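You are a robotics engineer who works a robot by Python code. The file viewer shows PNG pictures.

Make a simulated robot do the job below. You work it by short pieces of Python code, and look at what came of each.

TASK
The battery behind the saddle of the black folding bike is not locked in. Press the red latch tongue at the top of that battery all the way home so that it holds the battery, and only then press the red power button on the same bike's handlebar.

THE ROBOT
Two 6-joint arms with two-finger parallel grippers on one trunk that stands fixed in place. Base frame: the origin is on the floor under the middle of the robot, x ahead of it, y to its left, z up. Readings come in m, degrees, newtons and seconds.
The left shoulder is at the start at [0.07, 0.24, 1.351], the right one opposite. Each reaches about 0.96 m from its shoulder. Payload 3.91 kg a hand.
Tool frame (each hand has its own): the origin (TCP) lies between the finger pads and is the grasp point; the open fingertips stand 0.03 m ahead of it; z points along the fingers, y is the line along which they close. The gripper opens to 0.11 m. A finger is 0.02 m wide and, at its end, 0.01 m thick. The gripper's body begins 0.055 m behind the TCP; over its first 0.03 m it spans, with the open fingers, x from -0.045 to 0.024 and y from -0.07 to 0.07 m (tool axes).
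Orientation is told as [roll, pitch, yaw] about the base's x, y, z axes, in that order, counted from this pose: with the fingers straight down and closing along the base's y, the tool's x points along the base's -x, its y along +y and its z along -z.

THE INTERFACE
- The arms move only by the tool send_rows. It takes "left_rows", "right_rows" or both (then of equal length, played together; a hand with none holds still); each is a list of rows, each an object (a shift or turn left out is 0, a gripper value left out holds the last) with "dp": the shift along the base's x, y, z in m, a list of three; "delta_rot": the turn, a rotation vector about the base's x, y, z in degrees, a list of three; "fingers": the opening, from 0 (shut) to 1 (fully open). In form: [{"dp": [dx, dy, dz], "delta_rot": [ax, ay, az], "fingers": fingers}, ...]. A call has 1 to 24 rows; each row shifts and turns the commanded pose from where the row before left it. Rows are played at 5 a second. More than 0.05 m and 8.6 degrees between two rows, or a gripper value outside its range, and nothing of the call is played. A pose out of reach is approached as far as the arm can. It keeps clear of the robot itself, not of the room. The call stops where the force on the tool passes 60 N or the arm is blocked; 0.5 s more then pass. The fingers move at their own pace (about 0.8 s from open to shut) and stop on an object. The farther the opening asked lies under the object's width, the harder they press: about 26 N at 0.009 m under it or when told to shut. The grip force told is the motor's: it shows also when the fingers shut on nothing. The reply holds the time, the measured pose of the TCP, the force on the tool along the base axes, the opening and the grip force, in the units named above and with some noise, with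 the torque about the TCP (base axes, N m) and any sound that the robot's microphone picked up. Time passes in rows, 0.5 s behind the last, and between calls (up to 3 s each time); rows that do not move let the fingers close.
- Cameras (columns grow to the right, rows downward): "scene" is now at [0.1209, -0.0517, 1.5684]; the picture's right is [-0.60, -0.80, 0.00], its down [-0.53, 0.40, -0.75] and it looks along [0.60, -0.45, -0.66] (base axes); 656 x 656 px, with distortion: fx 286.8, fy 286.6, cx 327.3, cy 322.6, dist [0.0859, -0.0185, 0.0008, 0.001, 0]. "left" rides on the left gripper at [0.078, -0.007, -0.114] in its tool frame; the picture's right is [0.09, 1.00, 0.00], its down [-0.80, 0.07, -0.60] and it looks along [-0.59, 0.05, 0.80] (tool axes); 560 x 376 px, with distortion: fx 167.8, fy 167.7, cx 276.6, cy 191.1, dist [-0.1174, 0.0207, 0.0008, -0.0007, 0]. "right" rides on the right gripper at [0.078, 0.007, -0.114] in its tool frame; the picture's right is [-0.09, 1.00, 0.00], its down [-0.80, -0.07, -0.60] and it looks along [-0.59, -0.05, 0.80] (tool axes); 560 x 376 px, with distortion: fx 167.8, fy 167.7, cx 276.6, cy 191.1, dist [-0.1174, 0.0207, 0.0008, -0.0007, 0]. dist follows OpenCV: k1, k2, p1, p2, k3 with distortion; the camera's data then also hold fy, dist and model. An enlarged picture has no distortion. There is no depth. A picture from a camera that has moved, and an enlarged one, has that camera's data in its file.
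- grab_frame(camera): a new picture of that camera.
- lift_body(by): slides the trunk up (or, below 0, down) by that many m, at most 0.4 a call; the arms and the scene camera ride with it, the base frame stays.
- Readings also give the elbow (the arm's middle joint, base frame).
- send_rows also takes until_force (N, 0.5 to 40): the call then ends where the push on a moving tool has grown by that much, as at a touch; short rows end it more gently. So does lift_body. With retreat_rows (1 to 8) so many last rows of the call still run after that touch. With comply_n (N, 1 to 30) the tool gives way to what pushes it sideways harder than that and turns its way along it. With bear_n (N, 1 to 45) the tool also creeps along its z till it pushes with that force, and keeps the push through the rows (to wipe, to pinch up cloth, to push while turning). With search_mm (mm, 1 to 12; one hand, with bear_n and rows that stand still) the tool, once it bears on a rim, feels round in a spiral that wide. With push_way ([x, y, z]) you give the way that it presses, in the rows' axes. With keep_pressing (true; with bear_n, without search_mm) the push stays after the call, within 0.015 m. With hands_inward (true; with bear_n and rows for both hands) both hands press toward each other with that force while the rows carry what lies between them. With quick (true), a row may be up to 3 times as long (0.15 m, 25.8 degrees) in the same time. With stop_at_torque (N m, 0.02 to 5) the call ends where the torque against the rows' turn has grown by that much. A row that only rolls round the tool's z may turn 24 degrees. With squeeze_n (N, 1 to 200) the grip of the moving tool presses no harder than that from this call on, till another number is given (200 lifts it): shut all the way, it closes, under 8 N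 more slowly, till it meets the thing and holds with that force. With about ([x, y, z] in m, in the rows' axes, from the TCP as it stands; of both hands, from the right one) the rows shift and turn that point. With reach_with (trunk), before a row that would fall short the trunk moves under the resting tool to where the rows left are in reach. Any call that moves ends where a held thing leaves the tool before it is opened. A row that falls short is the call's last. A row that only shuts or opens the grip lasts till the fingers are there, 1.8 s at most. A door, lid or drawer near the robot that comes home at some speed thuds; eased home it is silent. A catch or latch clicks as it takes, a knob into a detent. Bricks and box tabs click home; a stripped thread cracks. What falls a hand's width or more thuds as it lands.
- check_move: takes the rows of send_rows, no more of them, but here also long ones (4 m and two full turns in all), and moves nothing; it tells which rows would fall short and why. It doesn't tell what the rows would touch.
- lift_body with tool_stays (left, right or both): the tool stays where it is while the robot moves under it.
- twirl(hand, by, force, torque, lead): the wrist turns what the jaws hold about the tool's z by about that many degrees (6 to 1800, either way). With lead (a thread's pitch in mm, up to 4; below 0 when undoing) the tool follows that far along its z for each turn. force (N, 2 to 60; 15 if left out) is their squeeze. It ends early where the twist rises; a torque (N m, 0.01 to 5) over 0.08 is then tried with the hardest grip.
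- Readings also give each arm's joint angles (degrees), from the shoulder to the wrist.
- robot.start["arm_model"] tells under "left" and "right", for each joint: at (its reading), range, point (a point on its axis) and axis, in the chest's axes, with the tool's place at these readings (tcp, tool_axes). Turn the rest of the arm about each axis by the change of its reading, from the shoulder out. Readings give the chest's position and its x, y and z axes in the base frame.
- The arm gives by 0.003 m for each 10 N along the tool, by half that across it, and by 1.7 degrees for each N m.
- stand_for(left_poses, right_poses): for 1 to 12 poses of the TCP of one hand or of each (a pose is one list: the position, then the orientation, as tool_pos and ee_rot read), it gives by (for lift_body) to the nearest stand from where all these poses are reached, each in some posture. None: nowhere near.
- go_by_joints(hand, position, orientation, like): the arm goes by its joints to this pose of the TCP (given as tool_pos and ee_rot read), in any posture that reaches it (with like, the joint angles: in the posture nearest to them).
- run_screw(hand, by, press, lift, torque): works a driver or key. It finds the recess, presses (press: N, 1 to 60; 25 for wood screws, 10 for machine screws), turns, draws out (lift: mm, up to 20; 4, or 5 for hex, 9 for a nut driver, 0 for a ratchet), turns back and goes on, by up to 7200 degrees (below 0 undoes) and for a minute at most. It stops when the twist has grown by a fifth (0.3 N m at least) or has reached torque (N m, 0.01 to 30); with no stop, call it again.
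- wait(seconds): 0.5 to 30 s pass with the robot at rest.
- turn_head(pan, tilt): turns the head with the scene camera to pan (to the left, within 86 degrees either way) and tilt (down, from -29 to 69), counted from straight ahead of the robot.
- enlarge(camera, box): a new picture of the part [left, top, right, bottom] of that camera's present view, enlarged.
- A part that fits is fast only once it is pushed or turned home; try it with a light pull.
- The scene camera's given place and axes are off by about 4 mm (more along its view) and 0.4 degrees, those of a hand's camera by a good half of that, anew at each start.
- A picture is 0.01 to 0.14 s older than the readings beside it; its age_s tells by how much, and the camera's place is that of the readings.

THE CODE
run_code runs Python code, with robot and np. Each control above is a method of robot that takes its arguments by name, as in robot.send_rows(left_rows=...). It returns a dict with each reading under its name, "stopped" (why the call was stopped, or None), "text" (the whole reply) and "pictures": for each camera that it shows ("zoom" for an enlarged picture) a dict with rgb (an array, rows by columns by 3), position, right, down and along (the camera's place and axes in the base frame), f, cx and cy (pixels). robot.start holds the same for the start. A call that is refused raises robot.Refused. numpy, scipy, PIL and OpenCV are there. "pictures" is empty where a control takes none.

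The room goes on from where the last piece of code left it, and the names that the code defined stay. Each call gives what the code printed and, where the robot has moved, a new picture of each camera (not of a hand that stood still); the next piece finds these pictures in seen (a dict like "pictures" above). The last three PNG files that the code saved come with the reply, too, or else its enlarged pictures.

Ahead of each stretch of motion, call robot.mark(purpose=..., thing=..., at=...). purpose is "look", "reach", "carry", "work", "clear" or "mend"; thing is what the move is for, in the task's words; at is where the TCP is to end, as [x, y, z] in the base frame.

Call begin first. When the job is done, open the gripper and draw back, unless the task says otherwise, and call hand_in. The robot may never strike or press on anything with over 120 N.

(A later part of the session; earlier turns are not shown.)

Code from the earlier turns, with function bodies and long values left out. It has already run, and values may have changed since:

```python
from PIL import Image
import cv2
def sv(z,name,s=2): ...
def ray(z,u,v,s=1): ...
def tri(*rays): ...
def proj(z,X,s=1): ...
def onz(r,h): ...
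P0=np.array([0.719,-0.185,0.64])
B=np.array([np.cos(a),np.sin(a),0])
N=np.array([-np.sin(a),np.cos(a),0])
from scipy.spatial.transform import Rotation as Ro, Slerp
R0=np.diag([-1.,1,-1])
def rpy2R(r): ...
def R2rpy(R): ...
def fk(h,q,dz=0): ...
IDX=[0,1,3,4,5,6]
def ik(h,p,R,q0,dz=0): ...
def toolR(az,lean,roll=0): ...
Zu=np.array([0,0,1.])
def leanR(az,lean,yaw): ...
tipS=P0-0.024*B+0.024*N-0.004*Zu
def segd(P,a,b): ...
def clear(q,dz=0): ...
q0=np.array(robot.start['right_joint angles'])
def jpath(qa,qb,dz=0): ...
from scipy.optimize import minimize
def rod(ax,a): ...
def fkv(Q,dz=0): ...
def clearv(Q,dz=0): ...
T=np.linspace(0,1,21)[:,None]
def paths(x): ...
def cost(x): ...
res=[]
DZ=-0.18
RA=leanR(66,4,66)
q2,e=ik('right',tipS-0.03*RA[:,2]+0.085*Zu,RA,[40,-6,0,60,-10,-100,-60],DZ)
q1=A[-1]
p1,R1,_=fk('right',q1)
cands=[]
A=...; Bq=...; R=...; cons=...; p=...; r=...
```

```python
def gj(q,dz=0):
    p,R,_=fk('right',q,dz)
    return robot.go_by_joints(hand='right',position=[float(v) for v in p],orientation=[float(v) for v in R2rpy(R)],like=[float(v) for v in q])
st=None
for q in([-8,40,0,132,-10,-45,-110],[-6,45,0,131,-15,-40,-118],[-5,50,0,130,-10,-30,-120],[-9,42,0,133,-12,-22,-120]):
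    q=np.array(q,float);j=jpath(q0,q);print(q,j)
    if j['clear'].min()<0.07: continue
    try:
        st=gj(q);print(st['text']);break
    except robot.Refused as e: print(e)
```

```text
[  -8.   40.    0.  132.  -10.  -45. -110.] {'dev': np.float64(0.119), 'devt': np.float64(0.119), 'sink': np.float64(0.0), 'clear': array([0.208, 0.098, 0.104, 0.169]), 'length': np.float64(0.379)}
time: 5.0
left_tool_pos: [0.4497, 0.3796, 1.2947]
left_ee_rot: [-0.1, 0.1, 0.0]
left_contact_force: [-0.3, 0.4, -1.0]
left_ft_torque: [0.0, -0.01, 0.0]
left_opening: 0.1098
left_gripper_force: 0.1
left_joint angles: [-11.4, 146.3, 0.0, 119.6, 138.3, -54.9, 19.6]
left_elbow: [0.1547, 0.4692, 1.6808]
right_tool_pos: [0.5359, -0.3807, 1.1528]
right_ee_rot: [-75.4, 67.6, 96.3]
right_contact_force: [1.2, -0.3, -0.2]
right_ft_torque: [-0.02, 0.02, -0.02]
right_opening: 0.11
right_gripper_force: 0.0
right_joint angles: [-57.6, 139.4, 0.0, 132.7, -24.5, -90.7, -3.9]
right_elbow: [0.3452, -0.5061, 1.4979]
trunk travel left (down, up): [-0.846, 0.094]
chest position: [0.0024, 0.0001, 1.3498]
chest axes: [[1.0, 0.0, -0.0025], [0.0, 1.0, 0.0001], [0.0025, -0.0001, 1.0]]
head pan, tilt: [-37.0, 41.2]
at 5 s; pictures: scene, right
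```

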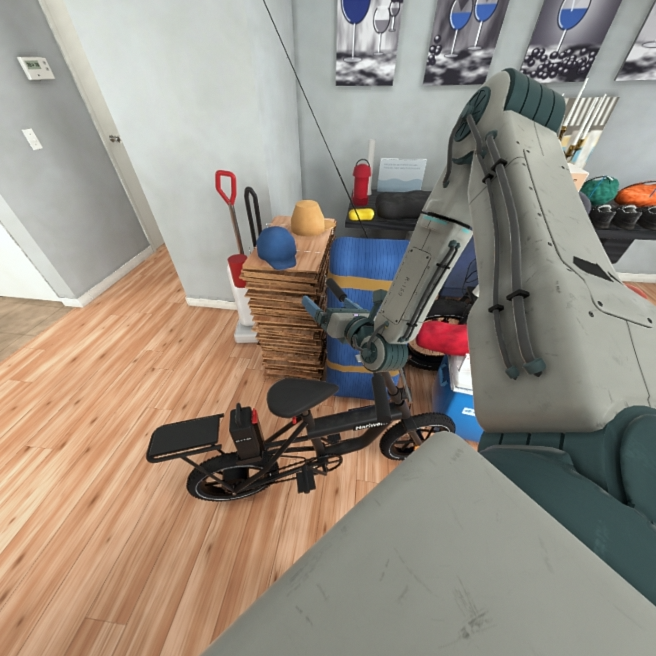

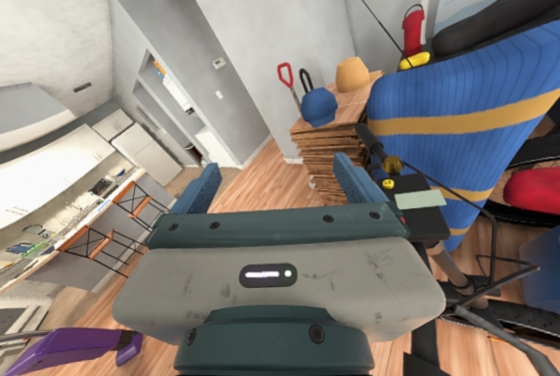

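```python
qn=np.array(st['right_joint angles']);print(fk('right',qn)[0],st['right_tool_pos'],clear(qn))
T=np.linspace(0,1,41)[:,None]
def bez(x,qa,qb,T=T):
    c1=np.zeros(7);c1[IDX]=x[:6]*50;c2=np.zeros(7);c2[IDX]=x[6:]*50
    return (1-T)**3*qa+3*T*(1-T)**2*c1+3*T*T*(1-T)*c2+T**3*qb
def plen(Q):
    p,R,_=fkv(Q);ang=np.arccos(np.clip((np.einsum('nij,nij->n',R[1:],R[:-1])-1)/2,-1,1))
    return np.linalg.norm(np.diff(p,axis=0),axis=1),ang,np.linalg.norm(np.diff(Q,axis=0),axis=1)
def cost(x):
    a,b,c=plen(bez(x,qn,q2));return a.sum()+.1*b.sum()+.0005*c.sum()
def cons(x):
    Q=bez(x,qn,q2);return 10*np.r_[clearv(Q)-.065,(Q[:,5]+112)/100,(-35-Q[:,5])/100,(Q[:,1]+7)/100,(137-Q[:,3])/100]
x0=np.r_[np.array([-25,50,0,137,-20,-60,-60])[IDX],np.array([-15,-20,0,140,-15,-60,-110])[IDX]]/50
r=minimize(cost,x0,method='SLSQP',constraints={'type':'ineq','fun':cons},options={'maxiter':150});xb=r.x
print(r.fun,r.message,cons(r.x).min())
def sample(Qf,n,wj=.004):
    a,b,c=plen(Qf);s=np.r_[0,np.cumsum(np.maximum.reduce([a,b*.33,c*wj]))];s/=s[-1]
    w=np.minimum(1,np.minimum(np.arange(1,n+1),np.arange(n,0,-1))/2.5);u=np.r_[0,np.cumsum(w)]/w.sum()
    return np.array([np.interp(u,s,Qf[:,i]) for i in range(7)]).T
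def mkrows(ps,Rs,fing=None):
    rows=[]
    for i in range(1,len(ps)):
        d={'dp':[float(v) for v in ps[i]-ps[i-1]],'delta_rot':[float(v) for v in Ro.from_matrix(Rs[i]@Rs[i-1].T).as_rotvec(degrees=True)]}
        if fing is not None:d['fingers']=fing
        rows.append(d)
    return rows
Q=sample(bez(xb,qn,q2,np.linspace(0,1,201)[:,None]),24);p,R,pt=fkv(Q);c=clearv(Q)
for i in range(25):print(i,Q[i].round(0),p[i].round(3),R[i][:,2].round(2),pt[3][i].round(2),c[i].round(3))
rows=mkrows(p,R);print(max(np.linalg.norm(x['dp']) for x in rows),max(np.linalg.norm(x['delta_rot']) for x in rows))
print(robot.check_move(right_rows=rows)['text'])
```

```text
[ 0.5329 -0.3819  1.1554] [0.5359, -0.3807, 1.1528] [0.3728 0.1277 0.1075 0.1714]
0.8749861547747859 Optimization terminated successfully -1.3159251466277055e-12
0 [-58. 139.   0. 133. -24. -91.  -4.] [ 0.533 -0.382  1.155] [ 0.99 -0.13 -0.09] [ 0.34 -0.51  1.5 ] 0.107
1 [-56. 136.   0. 133. -26. -88.  -6.] [ 0.531 -0.391  1.155] [ 0.99 -0.13 -0.11] [ 0.33 -0.52  1.5 ] 0.109
2 [-53. 129.   0. 133. -27. -82. -10.] [ 0.527 -0.406  1.155] [ 0.98 -0.13 -0.14] [ 0.29 -0.56  1.49] 0.109
3 [-50. 121.   0. 133. -30. -75. -16.] [ 0.519 -0.421  1.153] [ 0.98 -0.13 -0.17] [ 0.24 -0.59  1.47] 0.106
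4 [-46. 112.   0. 133. -32. -69. -22.] [ 0.51  -0.43   1.151] [ 0.98 -0.12 -0.18] [ 0.19 -0.62  1.44] 0.102
5 [-42. 103.   0. 133. -33. -63. -28.] [ 0.5   -0.435  1.148] [ 0.98 -0.11 -0.18] [ 0.15 -0.64  1.41] 0.098
6 [-39.  93.   0. 134. -34. -58. -35.] [ 0.491 -0.434  1.146] [ 0.98 -0.11 -0.16] [ 0.1  -0.65  1.36] 0.094
7 [-35.  84.   0. 135. -35. -54. -42.] [ 0.483 -0.431  1.144] [ 0.99 -0.11 -0.13] [ 0.06 -0.65  1.3 ] 0.09
8 [-32.  74.   0. 136. -36. -51. -49.] [ 0.477 -0.424  1.144] [ 0.99 -0.12 -0.09] [ 0.03 -0.63  1.24] 0.087
9 [-28.  64.   0. 136. -36. -49. -56.] [ 0.474 -0.417  1.145] [ 0.99 -0.15 -0.05] [ 0.   -0.61  1.18] 0.084
10 [-24.  54.   0. 137. -35. -49. -64.] [ 0.473 -0.41   1.145] [ 0.98 -0.21 -0.02] [-0.01 -0.57  1.12] 0.082
11 [-20.  44.   0. 137. -34. -50. -71.] [ 0.475 -0.404  1.143] [ 0.96 -0.28 -0.01] [-0.01 -0.52  1.07] 0.078
12 [-16.  34.   0. 137. -32. -52. -78.] [ 0.48  -0.397  1.135] [ 0.94 -0.35 -0.04] [-0.01 -0.47  1.02] 0.077
13 [-12.  24.   0. 135. -29. -56. -84.] [ 0.491 -0.388  1.119] [ 0.9  -0.41 -0.12] [ 0.01 -0.41  0.98] 0.078
14 [ -7.  15.   0. 133. -26. -61. -88.] [ 0.508 -0.372  1.096] [ 0.86 -0.44 -0.24] [ 0.04 -0.35  0.96] 0.069
15 [ -3.   9.   0. 129. -24. -67. -91.] [ 0.529 -0.351  1.069] [ 0.82 -0.43 -0.38] [ 0.07 -0.3   0.95] 0.065
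16 [  2.   4.   0. 125. -21. -72. -92.] [ 0.552 -0.326  1.044] [ 0.77 -0.38 -0.51] [ 0.1  -0.27  0.94] 0.066
17 [  7.  -0.   0. 119. -19. -78. -92.] [ 0.575 -0.297  1.019] [ 0.71 -0.31 -0.63] [ 0.14 -0.24  0.95] 0.074
18 [ 11.  -3.   0. 113. -16. -84. -90.] [ 0.599 -0.267  0.997] [ 0.63 -0.23 -0.74] [ 0.17 -0.22  0.95] 0.084
19 [ 16.  -5.   0. 105. -14. -89. -87.] [ 0.621 -0.238  0.977] [ 0.53 -0.15 -0.84] [ 0.2  -0.2   0.97] 0.095
20 [ 22.  -7.   0.  96. -12. -94. -83.] [ 0.642 -0.214  0.96 ] [ 0.4  -0.1  -0.91] [ 0.24 -0.19  0.98] 0.103
21 [ 27.  -7.   0.  87. -11. -99. -78.] [ 0.661 -0.198  0.946] [ 0.27 -0.06 -0.96] [ 0.27 -0.19  1.  ] 0.099
22 [  33.   -7.    0.   78.   -9. -103.  -72.] [ 0.675 -0.191  0.937] [ 0.13 -0.05 -0.99] [ 0.31 -0.19  1.02] 0.096
23 [  37.   -6.    0.   70.   -9. -106.  -67.] [ 0.684 -0.193  0.932] [ 0.02 -0.06 -1.  ] [ 0.33 -0.2   1.04] 0.097
24 [  39.   -6.    0.   66.   -8. -107.  -65.] [ 0.688 -0.195  0.931] [-0.03 -0.06 -1.  ] [ 0.34 -0.2   1.05] 0.099
0.04439727721464118 9.629938117817629
right hand would fall short: row 12, 13, 14, 15, 16, 17, 18, 19, 20, 21, 22, 23, 24 (row 12: joint 1 at its end (1 is at the shoulder); short by 0.005 m and 3.0 degrees; another posture of the arm reaches the last pose; with reach_with the robot looks for a place from which the rows are in reach)
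at 5 s; pictures: scene
```

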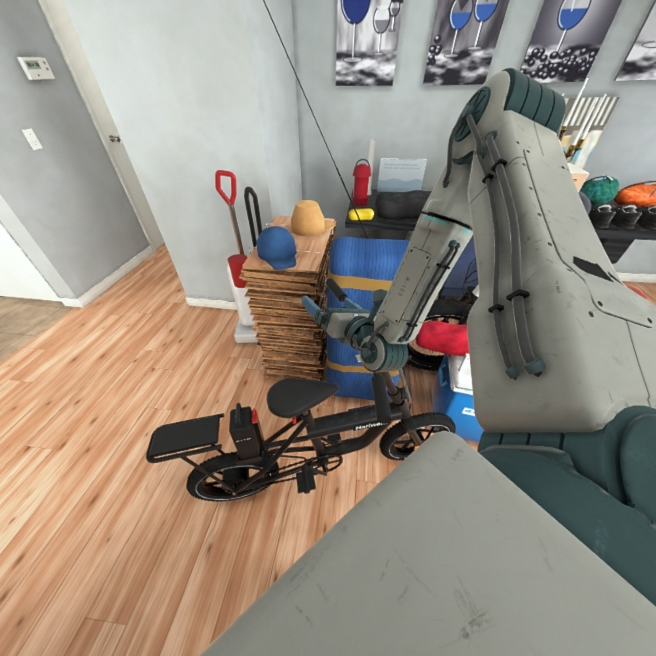

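```python
st2=None
for q in([-10,20,0,134,-14,-56,-84],[-12,27,0,134,-14,-52,-80],[-15,20,0,135,-14,-50,-80],[-8,10,0,133,-14,-58,-86]):
    q=np.array(q,float);j=jpath(qn,q);print(q,fk('right',q)[0],j)
    if j['clear'].min()<0.06: continue
    try:
        st2=gj(q);print(st2['text']);break
    except robot.Refused as e: print(e)
```

```text
[-10.  20.   0. 134. -14. -56. -84.] [ 0.5059 -0.3482  1.0868] {'dev': np.float64(0.159), 'devt': np.float64(0.162), 'sink': np.float64(0.02), 'clear': array([0.21 , 0.072, 0.031, 0.062]), 'length': np.float64(0.378)}
[-12.  27.   0. 134. -14. -52. -80.] [ 0.5041 -0.3624  1.0958] {'dev': np.float64(0.145), 'devt': np.float64(0.145), 'sink': np.float64(0.018), 'clear': array([0.223, 0.074, 0.039, 0.07 ]), 'length': np.float64(0.337)}
[-15.  20.   0. 135. -14. -50. -80.] [ 0.4871 -0.3361  1.0738] {'dev': np.float64(0.156), 'devt': np.float64(0.156), 'sink': np.float64(0.022), 'clear': array([0.238, 0.074, 0.017, 0.047]), 'length': np.float64(0.375)}
[ -8.  10.   0. 133. -14. -58. -86.] [ 0.5124 -0.3178  1.0723] {'dev': np.float64(0.175), 'devt': np.float64(0.187), 'sink': np.float64(0.027), 'clear': array([0.205, 0.067, 0.014, 0.04 ]), 'length': np.float64(0.445)}
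at 5 s; pictures: none, as the robot has not moved
```

```python
T=np.linspace(0,1,21)[:,None]
def paths(x):
    q1=np.zeros(7);q1[IDX]=x[:6]*50;qc=np.zeros(7);qc[IDX]=x[6:]*50
    return qn+T*(q1-qn),(1-T)**2*q1+2*T*(1-T)*qc+T**2*q2
def cost(x):
    c=0
    for Q in paths(x):
        a,b,d=plen(Q);c+=a.sum()+.1*b.sum()+.0005*d.sum()
    return c
def cons(x):
    A,Bq=paths(x);p=fkv(A)[0]
    return 10*np.r_[clearv(A)-.072,clearv(Bq)-.065,.13-np.linalg.norm(p-(p[0]+T*(p[-1]-p[0])),axis=1),p[:,2]-min(p[0,2],p[-1,2])+.015,(Bq[:,5]+112)/100,(-25-Bq[:,5])/100,(Bq[:,1]+7)/100,(135-Bq[:,3])/100]
r=minimize(cost,np.array([-12,26,134,-30,-55,-84,-4,-14,135,-25,-63,-110])/50,method='SLSQP',constraints={'type':'ineq','fun':cons},bounds=[(-1,3),(-.1,.56),(.4,2.68),(-3,3),(-2.2,-.6),(-3.3,3.3)]+[(-4,4)]*6,options={'maxiter':100})
A,Bq=paths(r.x);print(r.fun,r.message,cons(r.x).min(),(r.x*50).round(0));xc=r.x
for Q in(A,Bq):
    p,R,pt=fkv(Q);c=clearv(Q)
    for i in range(0,21,4):print('  ',Q[i].round(0),p[i].round(2),R[i][:,2].round(2),pt[3][i].round(2),c[i].round(3))
```

```text
0.9867973894078338 Optimization terminated successfully -3.3405142541020894e-09 [ -12.   28.  134.  -40.  -50.  -84.    2.  -12.  136.  -35.  -69. -110.]
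   [-58. 139.   0. 133. -24. -91.  -4.] [ 0.53 -0.38  1.16] [ 0.99 -0.13 -0.09] [ 0.34 -0.51  1.5 ] 0.107
   [-48. 117.   0. 133. -28. -83. -20.] [ 0.51 -0.45  1.17] [ 0.96 -0.28 -0.08] [ 0.22 -0.61  1.46] 0.111
   [-39.  95.   0. 133. -31. -75. -36.] [ 0.48 -0.49  1.16] [ 0.92 -0.38 -0.07] [ 0.11 -0.65  1.37] 0.104
   [-30.  73.   0. 133. -34. -66. -52.] [ 0.47 -0.49  1.15] [ 0.91 -0.42 -0.06] [ 0.03 -0.63  1.24] 0.088
   [-21.  50.   0. 134. -37. -58. -68.] [ 0.48 -0.46  1.14] [ 0.9  -0.43 -0.01] [-0.01 -0.56  1.1 ] 0.075
   [-12.  28.   0. 134. -40. -50. -84.] [ 0.5  -0.4   1.15] [ 0.9  -0.43  0.07] [ 0.02 -0.43  0.99] 0.076
   [-12.  28.   0. 134. -40. -50. -84.] [ 0.5  -0.4   1.15] [ 0.9  -0.43  0.07] [ 0.02 -0.43  0.99] 0.076
   [ -5.  14.   0. 132. -37. -58. -92.] [ 0.51 -0.39  1.12] [ 0.84 -0.54 -0.11] [ 0.05 -0.34  0.95] 0.066
   [  3.   3.   0. 124. -32. -68. -94.] [ 0.56 -0.35  1.07] [ 0.77 -0.52 -0.37] [ 0.11 -0.26  0.94] 0.067
   [ 13.  -4.   0. 111. -26. -79. -90.] [ 0.62 -0.29  1.01] [ 0.65 -0.38 -0.66] [ 0.18 -0.22  0.96] 0.084
   [ 25.  -7.   0.  91. -18. -92. -80.] [ 0.67 -0.23  0.96] [ 0.39 -0.2  -0.9 ] [ 0.26 -0.19  0.99] 0.098
   [  39.   -6.    0.   66.   -8. -107.  -65.] [ 0.69 -0.2   0.93] [-0.03 -0.06 -1.  ] [ 0.34 -0.2   1.05] 0.099
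at 5 s; pictures: none, as the robot has not moved
```

```python
try:
    st=gj(A[-1]);print(st['text'])
except robot.Refused as e: print(e)
```

```text
it found no way there; nothing moved
at 5 s; pictures: scene
```

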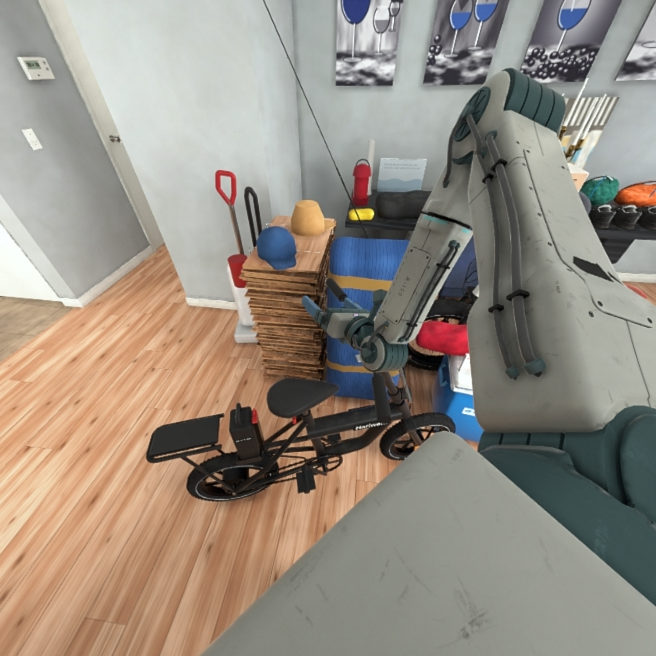

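```python
print('first move',jpath(q0,qn))
Q=sample(bez(xb,qn,q2,np.linspace(0,1,201)[:,None]),24);p,R,pt=fkv(Q)
pn=np.array(st['right_tool_pos']);print(pn-p[0])
for off in(0.001,0.002,0.004,0.007):
    for dn in(0,0.01,0.02):
        i=np.arange(25);pp=p.copy()
        pp[:,1]-=off*np.exp(-((i-6.4)/2.0)**2)
        pp[:,2]+=dn*np.interp(i,[0,5,9,14,24],[0,1,-.5,0,0])
        print(off,dn,robot.check_move(right_rows=mkrows(pp,R))['text'][:170])
```

```text
first move {'dev': np.float64(0.092), 'devt': np.float64(0.125), 'sink': np.float64(0.0), 'clear': array([0.373, 0.128, 0.107, 0.171]), 'length': np.float64(0.343)}
[ 0.003   0.0012 -0.0026]
0.001 0 right hand would fall short: row 12, 13, 14, 15, 16, 17, 18, 19, 20, 21, 22, 23, 24 (row 12: joint 1 at its end (1 is at the shoulder); short by 0.005 m and 3.0 degrees; 
0.001 0.01 right hand would fall short: row 6 (row 6: the arm can't take that pose from this posture; short by 0.006 m and 1.0 degrees; another posture of the arm reaches the last p
0.001 0.02 right hand would fall short: row 6 (row 6: the arm can't take that pose from this posture; short by 0.013 m and 2.0 degrees; another posture of the arm reaches the last p
0.002 0 every row is in reach
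0.002 0.01 right hand would fall short: row 6 (row 6: the arm can't take that pose from this posture; short by 0.007 m and 1.0 degrees; another posture of the arm reaches the last p
0.002 0.02 right hand would fall short: row 5, 6, 7 (row 5: the arm can't take that pose from this posture; short by 0.004 m and 0.0 degrees; another posture of the arm reaches the 
0.004 0 every row is in reach
0.004 0.01 right hand would fall short: row 6, 7 (row 6: the arm can't take that pose from this posture; short by 0.01 m and 2.0 degrees; another posture of the arm reaches the last
0.004 0.02 right hand would fall short: row 5, 6, 7 (row 5: the arm can't take that pose from this posture; short by 0.004 m and 0.0 degrees; another posture of the arm reaches the 
0.007 0 right hand would fall short: row 6, 7 (row 6: the arm can't take that pose from this posture; short by 0.004 m and 1.0 degrees; another posture of the arm reaches the las
0.007 0.01 right hand would fall short: row 6, 7 (row 6: the arm can't take that pose from this posture; short by 0.012 m and 2.0 degrees; another posture of the arm reaches the las
0.007 0.02 right hand would fall short: row 5, 6, 7 (row 5: the arm can't take that pose from this posture; short by 0.005 m and 0.0 degrees; another posture of the arm reaches the
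at 5 s; pictures: scene
```

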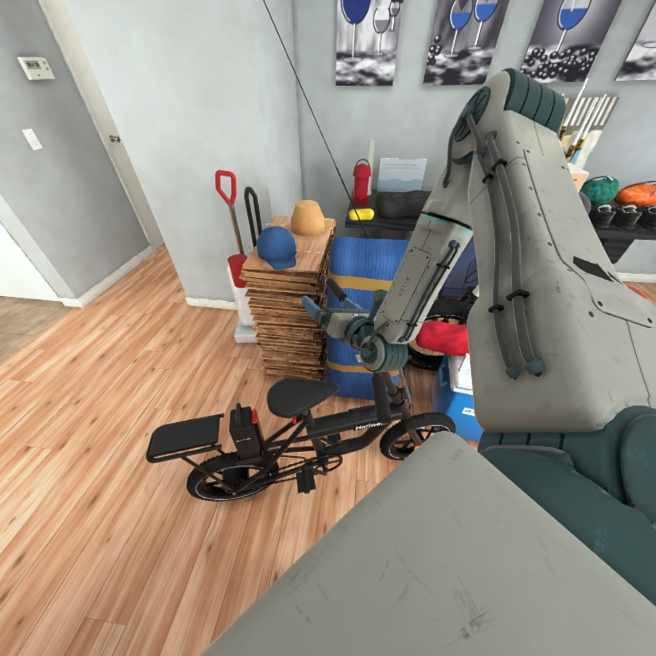

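```python
robot.mark(purpose='look',thing='free space beside the right elbow',at=[float(v) for v in pn])
h=robot.turn_head(pan=-84,tilt=41)
print(h['head pan, tilt'])
g=robot.grab_frame(camera='scene')['pictures']['scene']
for i in range(4,15):print(i,pt[3][i].round(2),proj(g,pt[3][i]).round(0))
```

```text
[-84.0, 41.0]
4 [ 0.19 -0.62  1.44] [283. 165.]
5 [ 0.15 -0.64  1.41] [313. 188.]
6 [ 0.1  -0.65  1.36] [338. 214.]
7 [ 0.06 -0.65  1.3 ] [356. 241.]
8 [ 0.03 -0.63  1.24] [370. 271.]
9 [ 0.   -0.61  1.18] [378. 302.]
10 [-0.01 -0.57  1.12] [382. 333.]
11 [-0.01 -0.52  1.07] [381. 366.]
12 [-0.01 -0.47  1.02] [376. 399.]
13 [ 0.01 -0.41  0.98] [366. 432.]
14 [ 0.04 -0.35  0.96] [351. 465.]
at 7 s; pictures: scene
```

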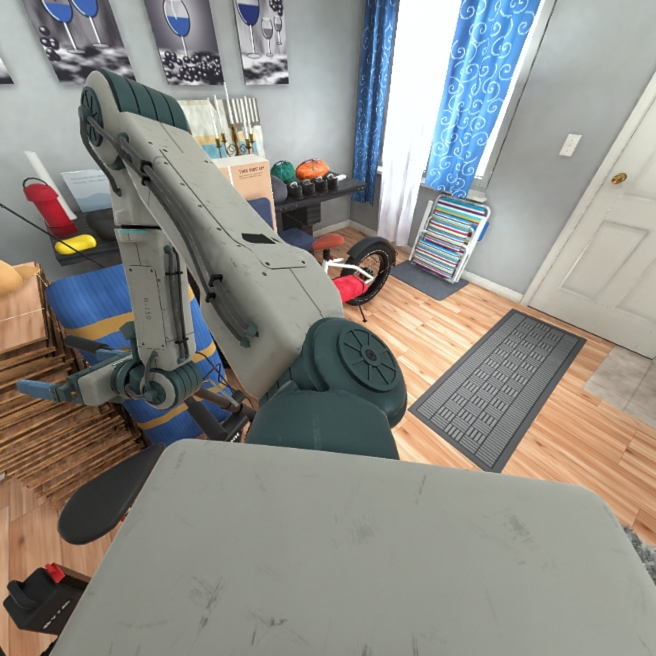

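```python
robot.mark(purpose='reach',thing='red latch tongue of the battery',at=[float(v) for v in tipS+0.03*Zu])
robot.turn_head(pan=-15,tilt=50)
g=robot.grab_frame(camera='scene')['pictures']['scene'];u,v=proj(g,P0)
zs2=robot.enlarge(camera='scene',box=[int(u-28),int(v-25),int(u+22),int(v+25)])['pictures']['zoom']
i=np.arange(25);pp=p.copy();pp[:,1]-=0.003*np.exp(-((i-6.4)/2.0)**2)
rows=mkrows(pp,R,0.0)
ck=robot.check_move(right_rows=rows)['text'];print(ck)
Qf=bez(xb,qn,q2,np.linspace(0,1,401)[:,None]);k=np.argmin(np.linalg.norm(Qf-Q[9],axis=1))
Q2=sample(np.r_[Q[9:10],Qf[k+1:]],21);pB,RB,_=fkv(Q2);rows2=mkrows(pB,RB,0.0)
print(max(np.linalg.norm(x['dp']) for x in rows2),max(np.linalg.norm(x['delta_rot']) for x in rows2+rows[:9]))
def show(s):
    print({k:s[k] for k in('stopped','time','right_tool_pos','right_ee_rot','right_contact_force','right_ft_torque','right_opening','right_joint angles','right_elbow','chest position')})
    print([l for l in s['text'].splitlines() if not l.startswith(('left_','right_','time','chest','head','trunk'))])
if ck.startswith('every'):
    st=robot.send_rows(right_rows=rows[:9]);show(st)
    if st['stopped'] is None and st['right_joint angles'][1]<80 and st['chest position'][2]>1.34:
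        ck=robot.check_move(right_rows=rows2)['text'];print(ck)
        if ck.startswith('every'):
            st=robot.send_rows(right_rows=rows2);show(st)
```

```text
every row is in reach
0.03597231176365629 8.015876037346105
{'stopped': None, 'time': 10.7, 'right_tool_pos': [0.4789, -0.4166, 1.1431], 'right_ee_rot': [-84.4, 56.6, 86.0], 'right_contact_force': [-0.3, 0.1, 0.0], 'right_ft_torque': [0.03, 0.02, 0.03], 'right_opening': 0.0001, 'right_joint angles': [-27.4, 63.4, 0.0, 135.8, -35.3, -48.4, -56.7], 'right_elbow': [0.0045, -0.6048, 1.1807], 'chest position': [0.0015, -0.001, 1.3505]}
["right joints allow a turn about the tool's z of: [230.0, -110.0]"]
every row is in reach
{'stopped': None, 'time': 15.7, 'right_tool_pos': [0.6917, -0.193, 0.9288], 'right_ee_rot': [-0.1, 4.0, 65.9], 'right_contact_force': [-0.3, -0.5, 1.0], 'right_ft_torque': [0.01, -0.01, -0.02], 'right_opening': 0.0001, 'right_joint angles': [38.9, -5.7, 0.0, 66.2, -8.2, -106.6, -64.5], 'right_elbow': [0.3444, -0.2007, 1.0425], 'chest position': [0.0041, 0.0019, 1.3506]}
["right joints allow a turn about the tool's z of: [230.0, -100.0]"]
at 16 s; pictures: scene, right, 072_zoom.png
```

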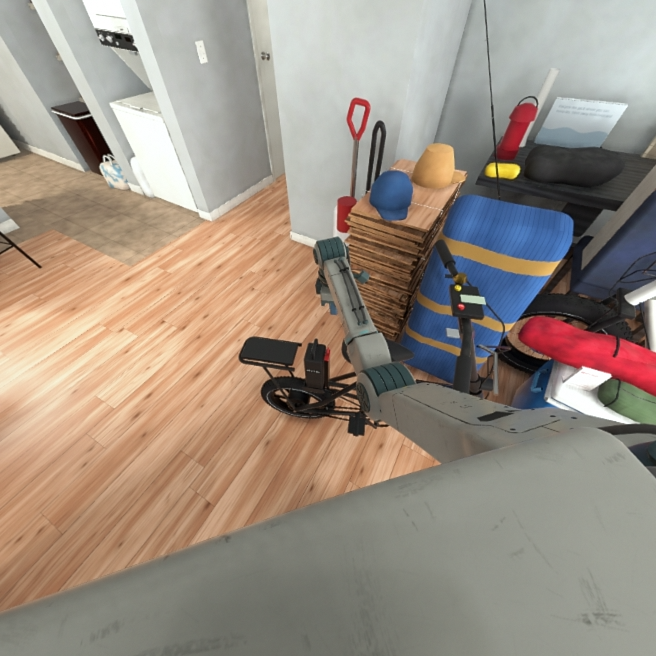

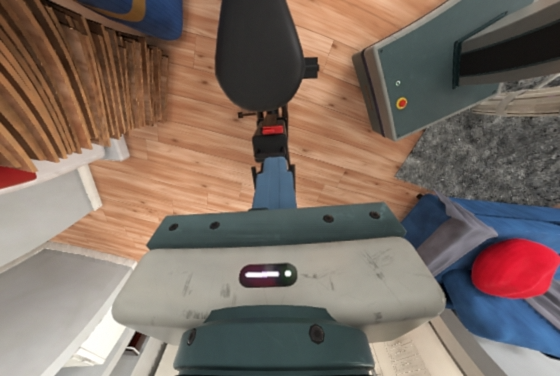

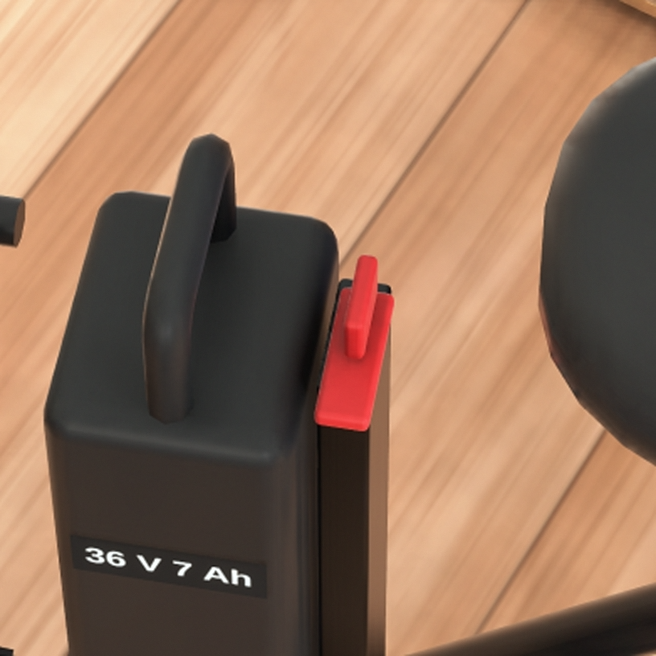

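```python
def zoom(cam,X,w):
    g=robot.grab_frame(camera=cam)['pictures'][cam];u,v=proj(g,X);hh=w if cam=='scene' else w*376/560
    return robot.enlarge(camera=cam,box=[int(round(u-w)),int(round(v-hh)),int(round(u+w)),int(round(v+hh))])['pictures']['zoom']
h1=zoom('right',P0,42);h1w=zoom('right',P0-.08*B,130)
print('clear',[clear(st['right_joint angles'],d).round(3) for d in(0,-.06,-.12,-.18)])
st=robot.lift_body(by=-0.18);show(st)
h2=zoom('right',P0+.01*N+.01*B,60);hs=zoom('scene',P0+.04*Zu,45);hl=zoom('left',P0+.04*Zu,36)
sv(h1,'a.png');sv(h2,'b.png');sv(hl,'c.png')
```

```text
clear [array([0.099, 0.109, 0.214, 0.178]), array([0.083, 0.094, 0.157, 0.124]), array([0.077, 0.101, 0.102, 0.074]), array([0.081, 0.126, 0.05 , 0.032])]
{'stopped': None, 'time': 18.6, 'right_tool_pos': [0.6907, -0.1938, 0.749], 'right_ee_rot': [-0.2, 4.0, 66.0], 'right_contact_force': [0.2, 0.0, 0.3], 'right_ft_torque': [0.0, -0.03, 0.02], 'right_opening': 0.0001, 'right_joint angles': [38.9, -5.7, 0.0, 66.3, -8.3, -106.6, -64.6], 'right_elbow': [0.3413, -0.1987, 0.8678], 'chest position': [0.0045, -0.0003, 1.1698]}
[]
at 19 s; pictures: scene, right, left, a.png, b.png, c.png
```

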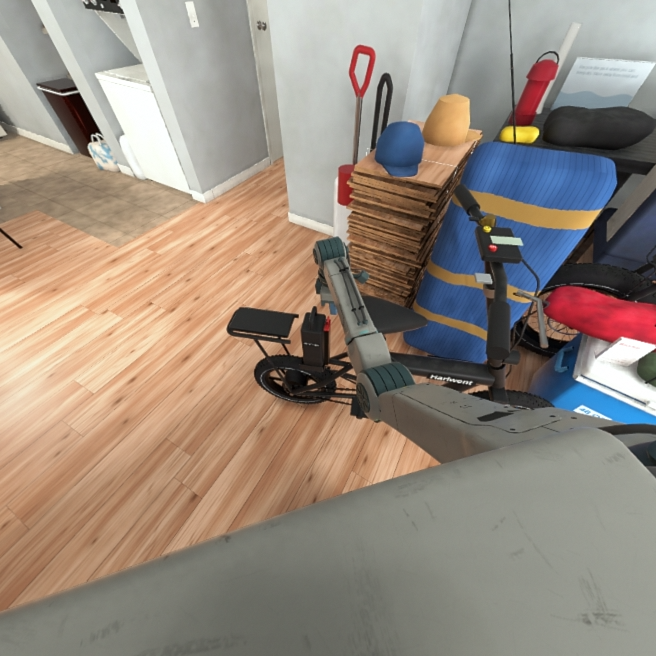

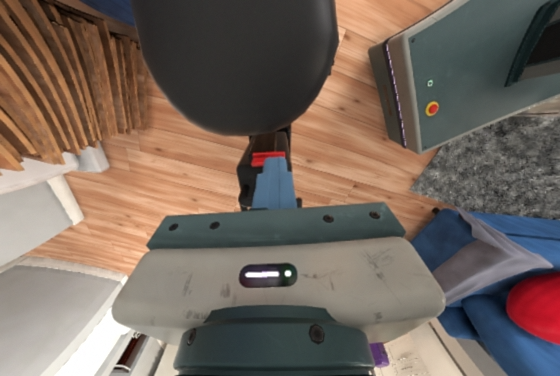

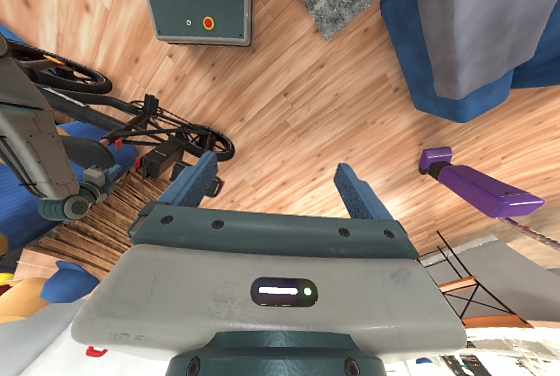

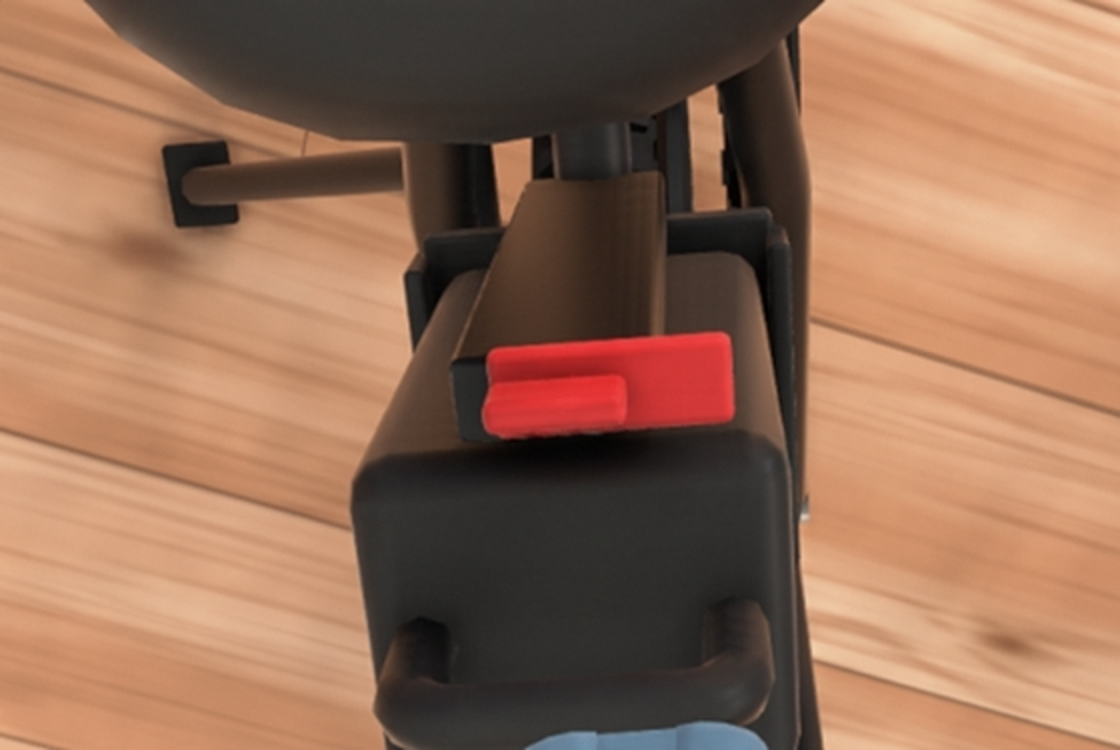

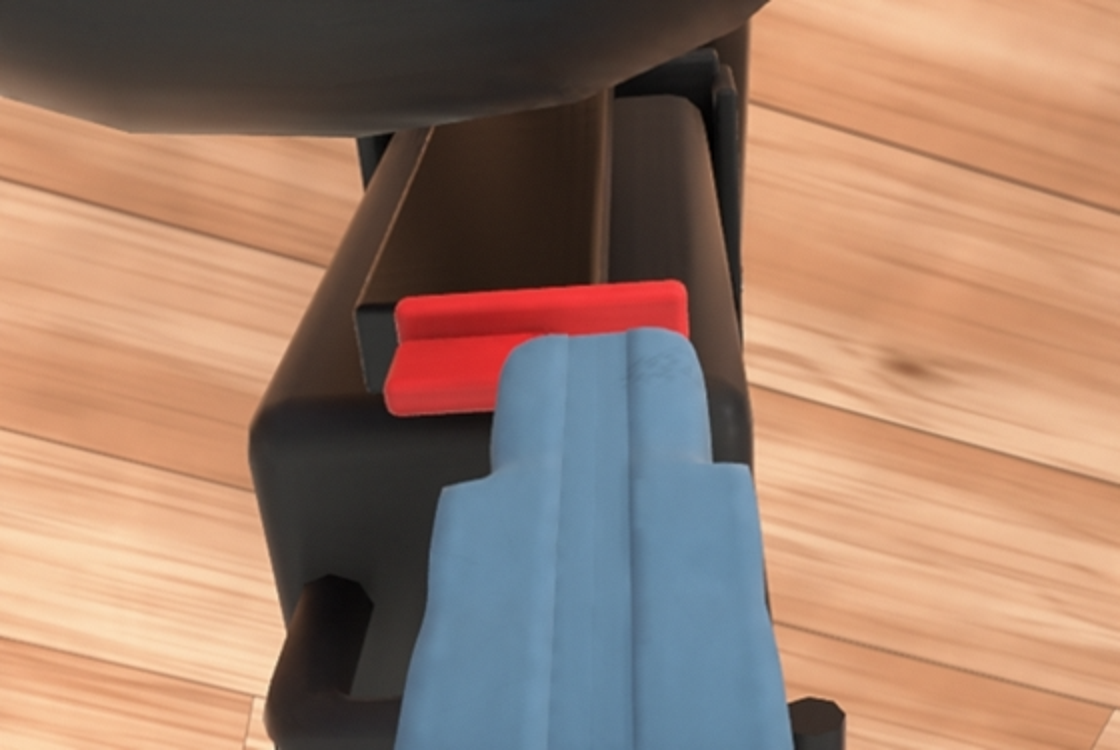

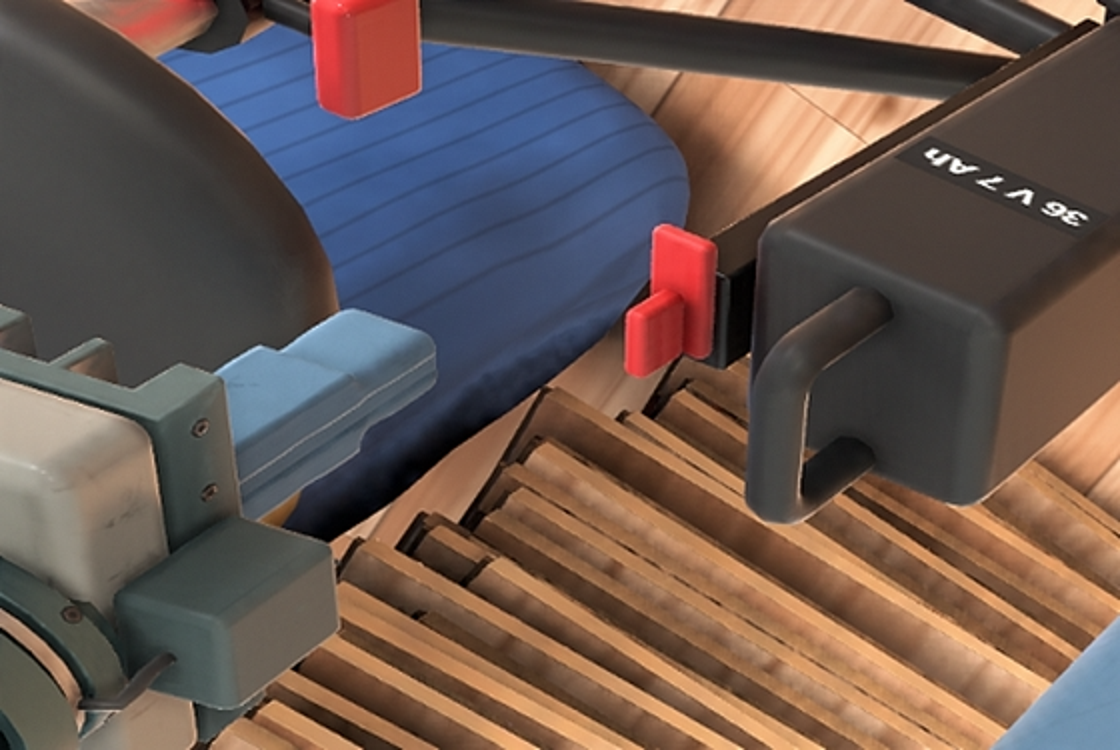

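```python
def boxedges(c,Rm,lo,hi):
    V=[c+Rm@np.array([(lo,hi)[i][0],(lo,hi)[j][1],(lo,hi)[k][2]]) for i in(0,1) for j in(0,1) for k in(0,1)]
    return [(V[a],V[b]) for a in range(8) for b in range(a+1,8) if bin(a^b).count('1')==1]
def overlay(z,edges,name,s=2,gam=.7):
    im=cv2.resize((255*(z['rgb']/255.)**gam).astype(np.uint8),None,fx=s,fy=s,interpolation=cv2.INTER_CUBIC)
    for a,b in edges:
        cv2.line(im,tuple((proj(z,a,s)*16).round().astype(int).tolist()),tuple((proj(z,b,s)*16).round().astype(int).tolist()),(0,255,0),1,cv2.LINE_AA,4)
    Image.fromarray(im).save(name)
ph=np.array(st['right_tool_pos']);Rh=rpy2R(st['right_ee_rot'])
E=boxedges(ph,Rh,[-.01,-.01,0],[.01,.01,.03])
F=np.c_[B,N,Zu]
E+=boxedges(P0,F,[-.008,-.014,-.005],[.008,.034,0])+boxedges(P0,F,[-.003,-.014,0],[.003,.014,.02])
overlay(hs,E,'a.png');overlay(h2,E,'b.png');overlay(hl,E,'c.png')
for z in(h1,h2,hs,hl):print({a:b for a,b in z.items() if a!='rgb'})
print(ph+Rh@[.078,.007,-.114])
```

```text
{'position': array([ 0.6573, -0.2536,  1.0481]), 'right': array([-0.8736,  0.4864, -0.0083]), 'down': array([0.4058, 0.7381, 0.539 ]), 'along': array([ 0.2683,  0.4675, -0.8423]), 'f': 1031.6, 'cx': 329.1, 'cy': 574.0, 'age_s': 0.035}
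{'position': array([ 0.6571, -0.2522,  0.8688]), 'right': array([-0.8742,  0.4855, -0.0102]), 'down': array([0.4039, 0.7387, 0.5396]), 'along': array([ 0.2695,  0.4676, -0.8419]), 'f': 754.8, 'cx': 306.5, 'cy': 319.7, 'age_s': 0.027}
{'position': array([ 0.129 , -0.0189,  1.3758]), 'right': array([-0.2599, -0.9656,  0.0017]), 'down': array([-0.7407,  0.1982, -0.6419]), 'along': array([ 0.6195, -0.168 , -0.7668]), 'f': 2093.9, 'cx': 315.6, 'cy': 383.0, 'age_s': 0.023}
{'position': array([0.3724, 0.3723, 1.2279]), 'right': array([-0.0868,  0.9962, -0.0006]), 'down': array([0.8021, 0.0702, 0.5931]), 'along': array([ 0.5909,  0.051 , -0.8051]), 'f': 992.6, 'cx': 1234.8, 'cy': 333.7, 'age_s': 0.025}
[ 0.6555 -0.2546  0.8681]
at 19 s; pictures: a.png, b.png, c.png
```

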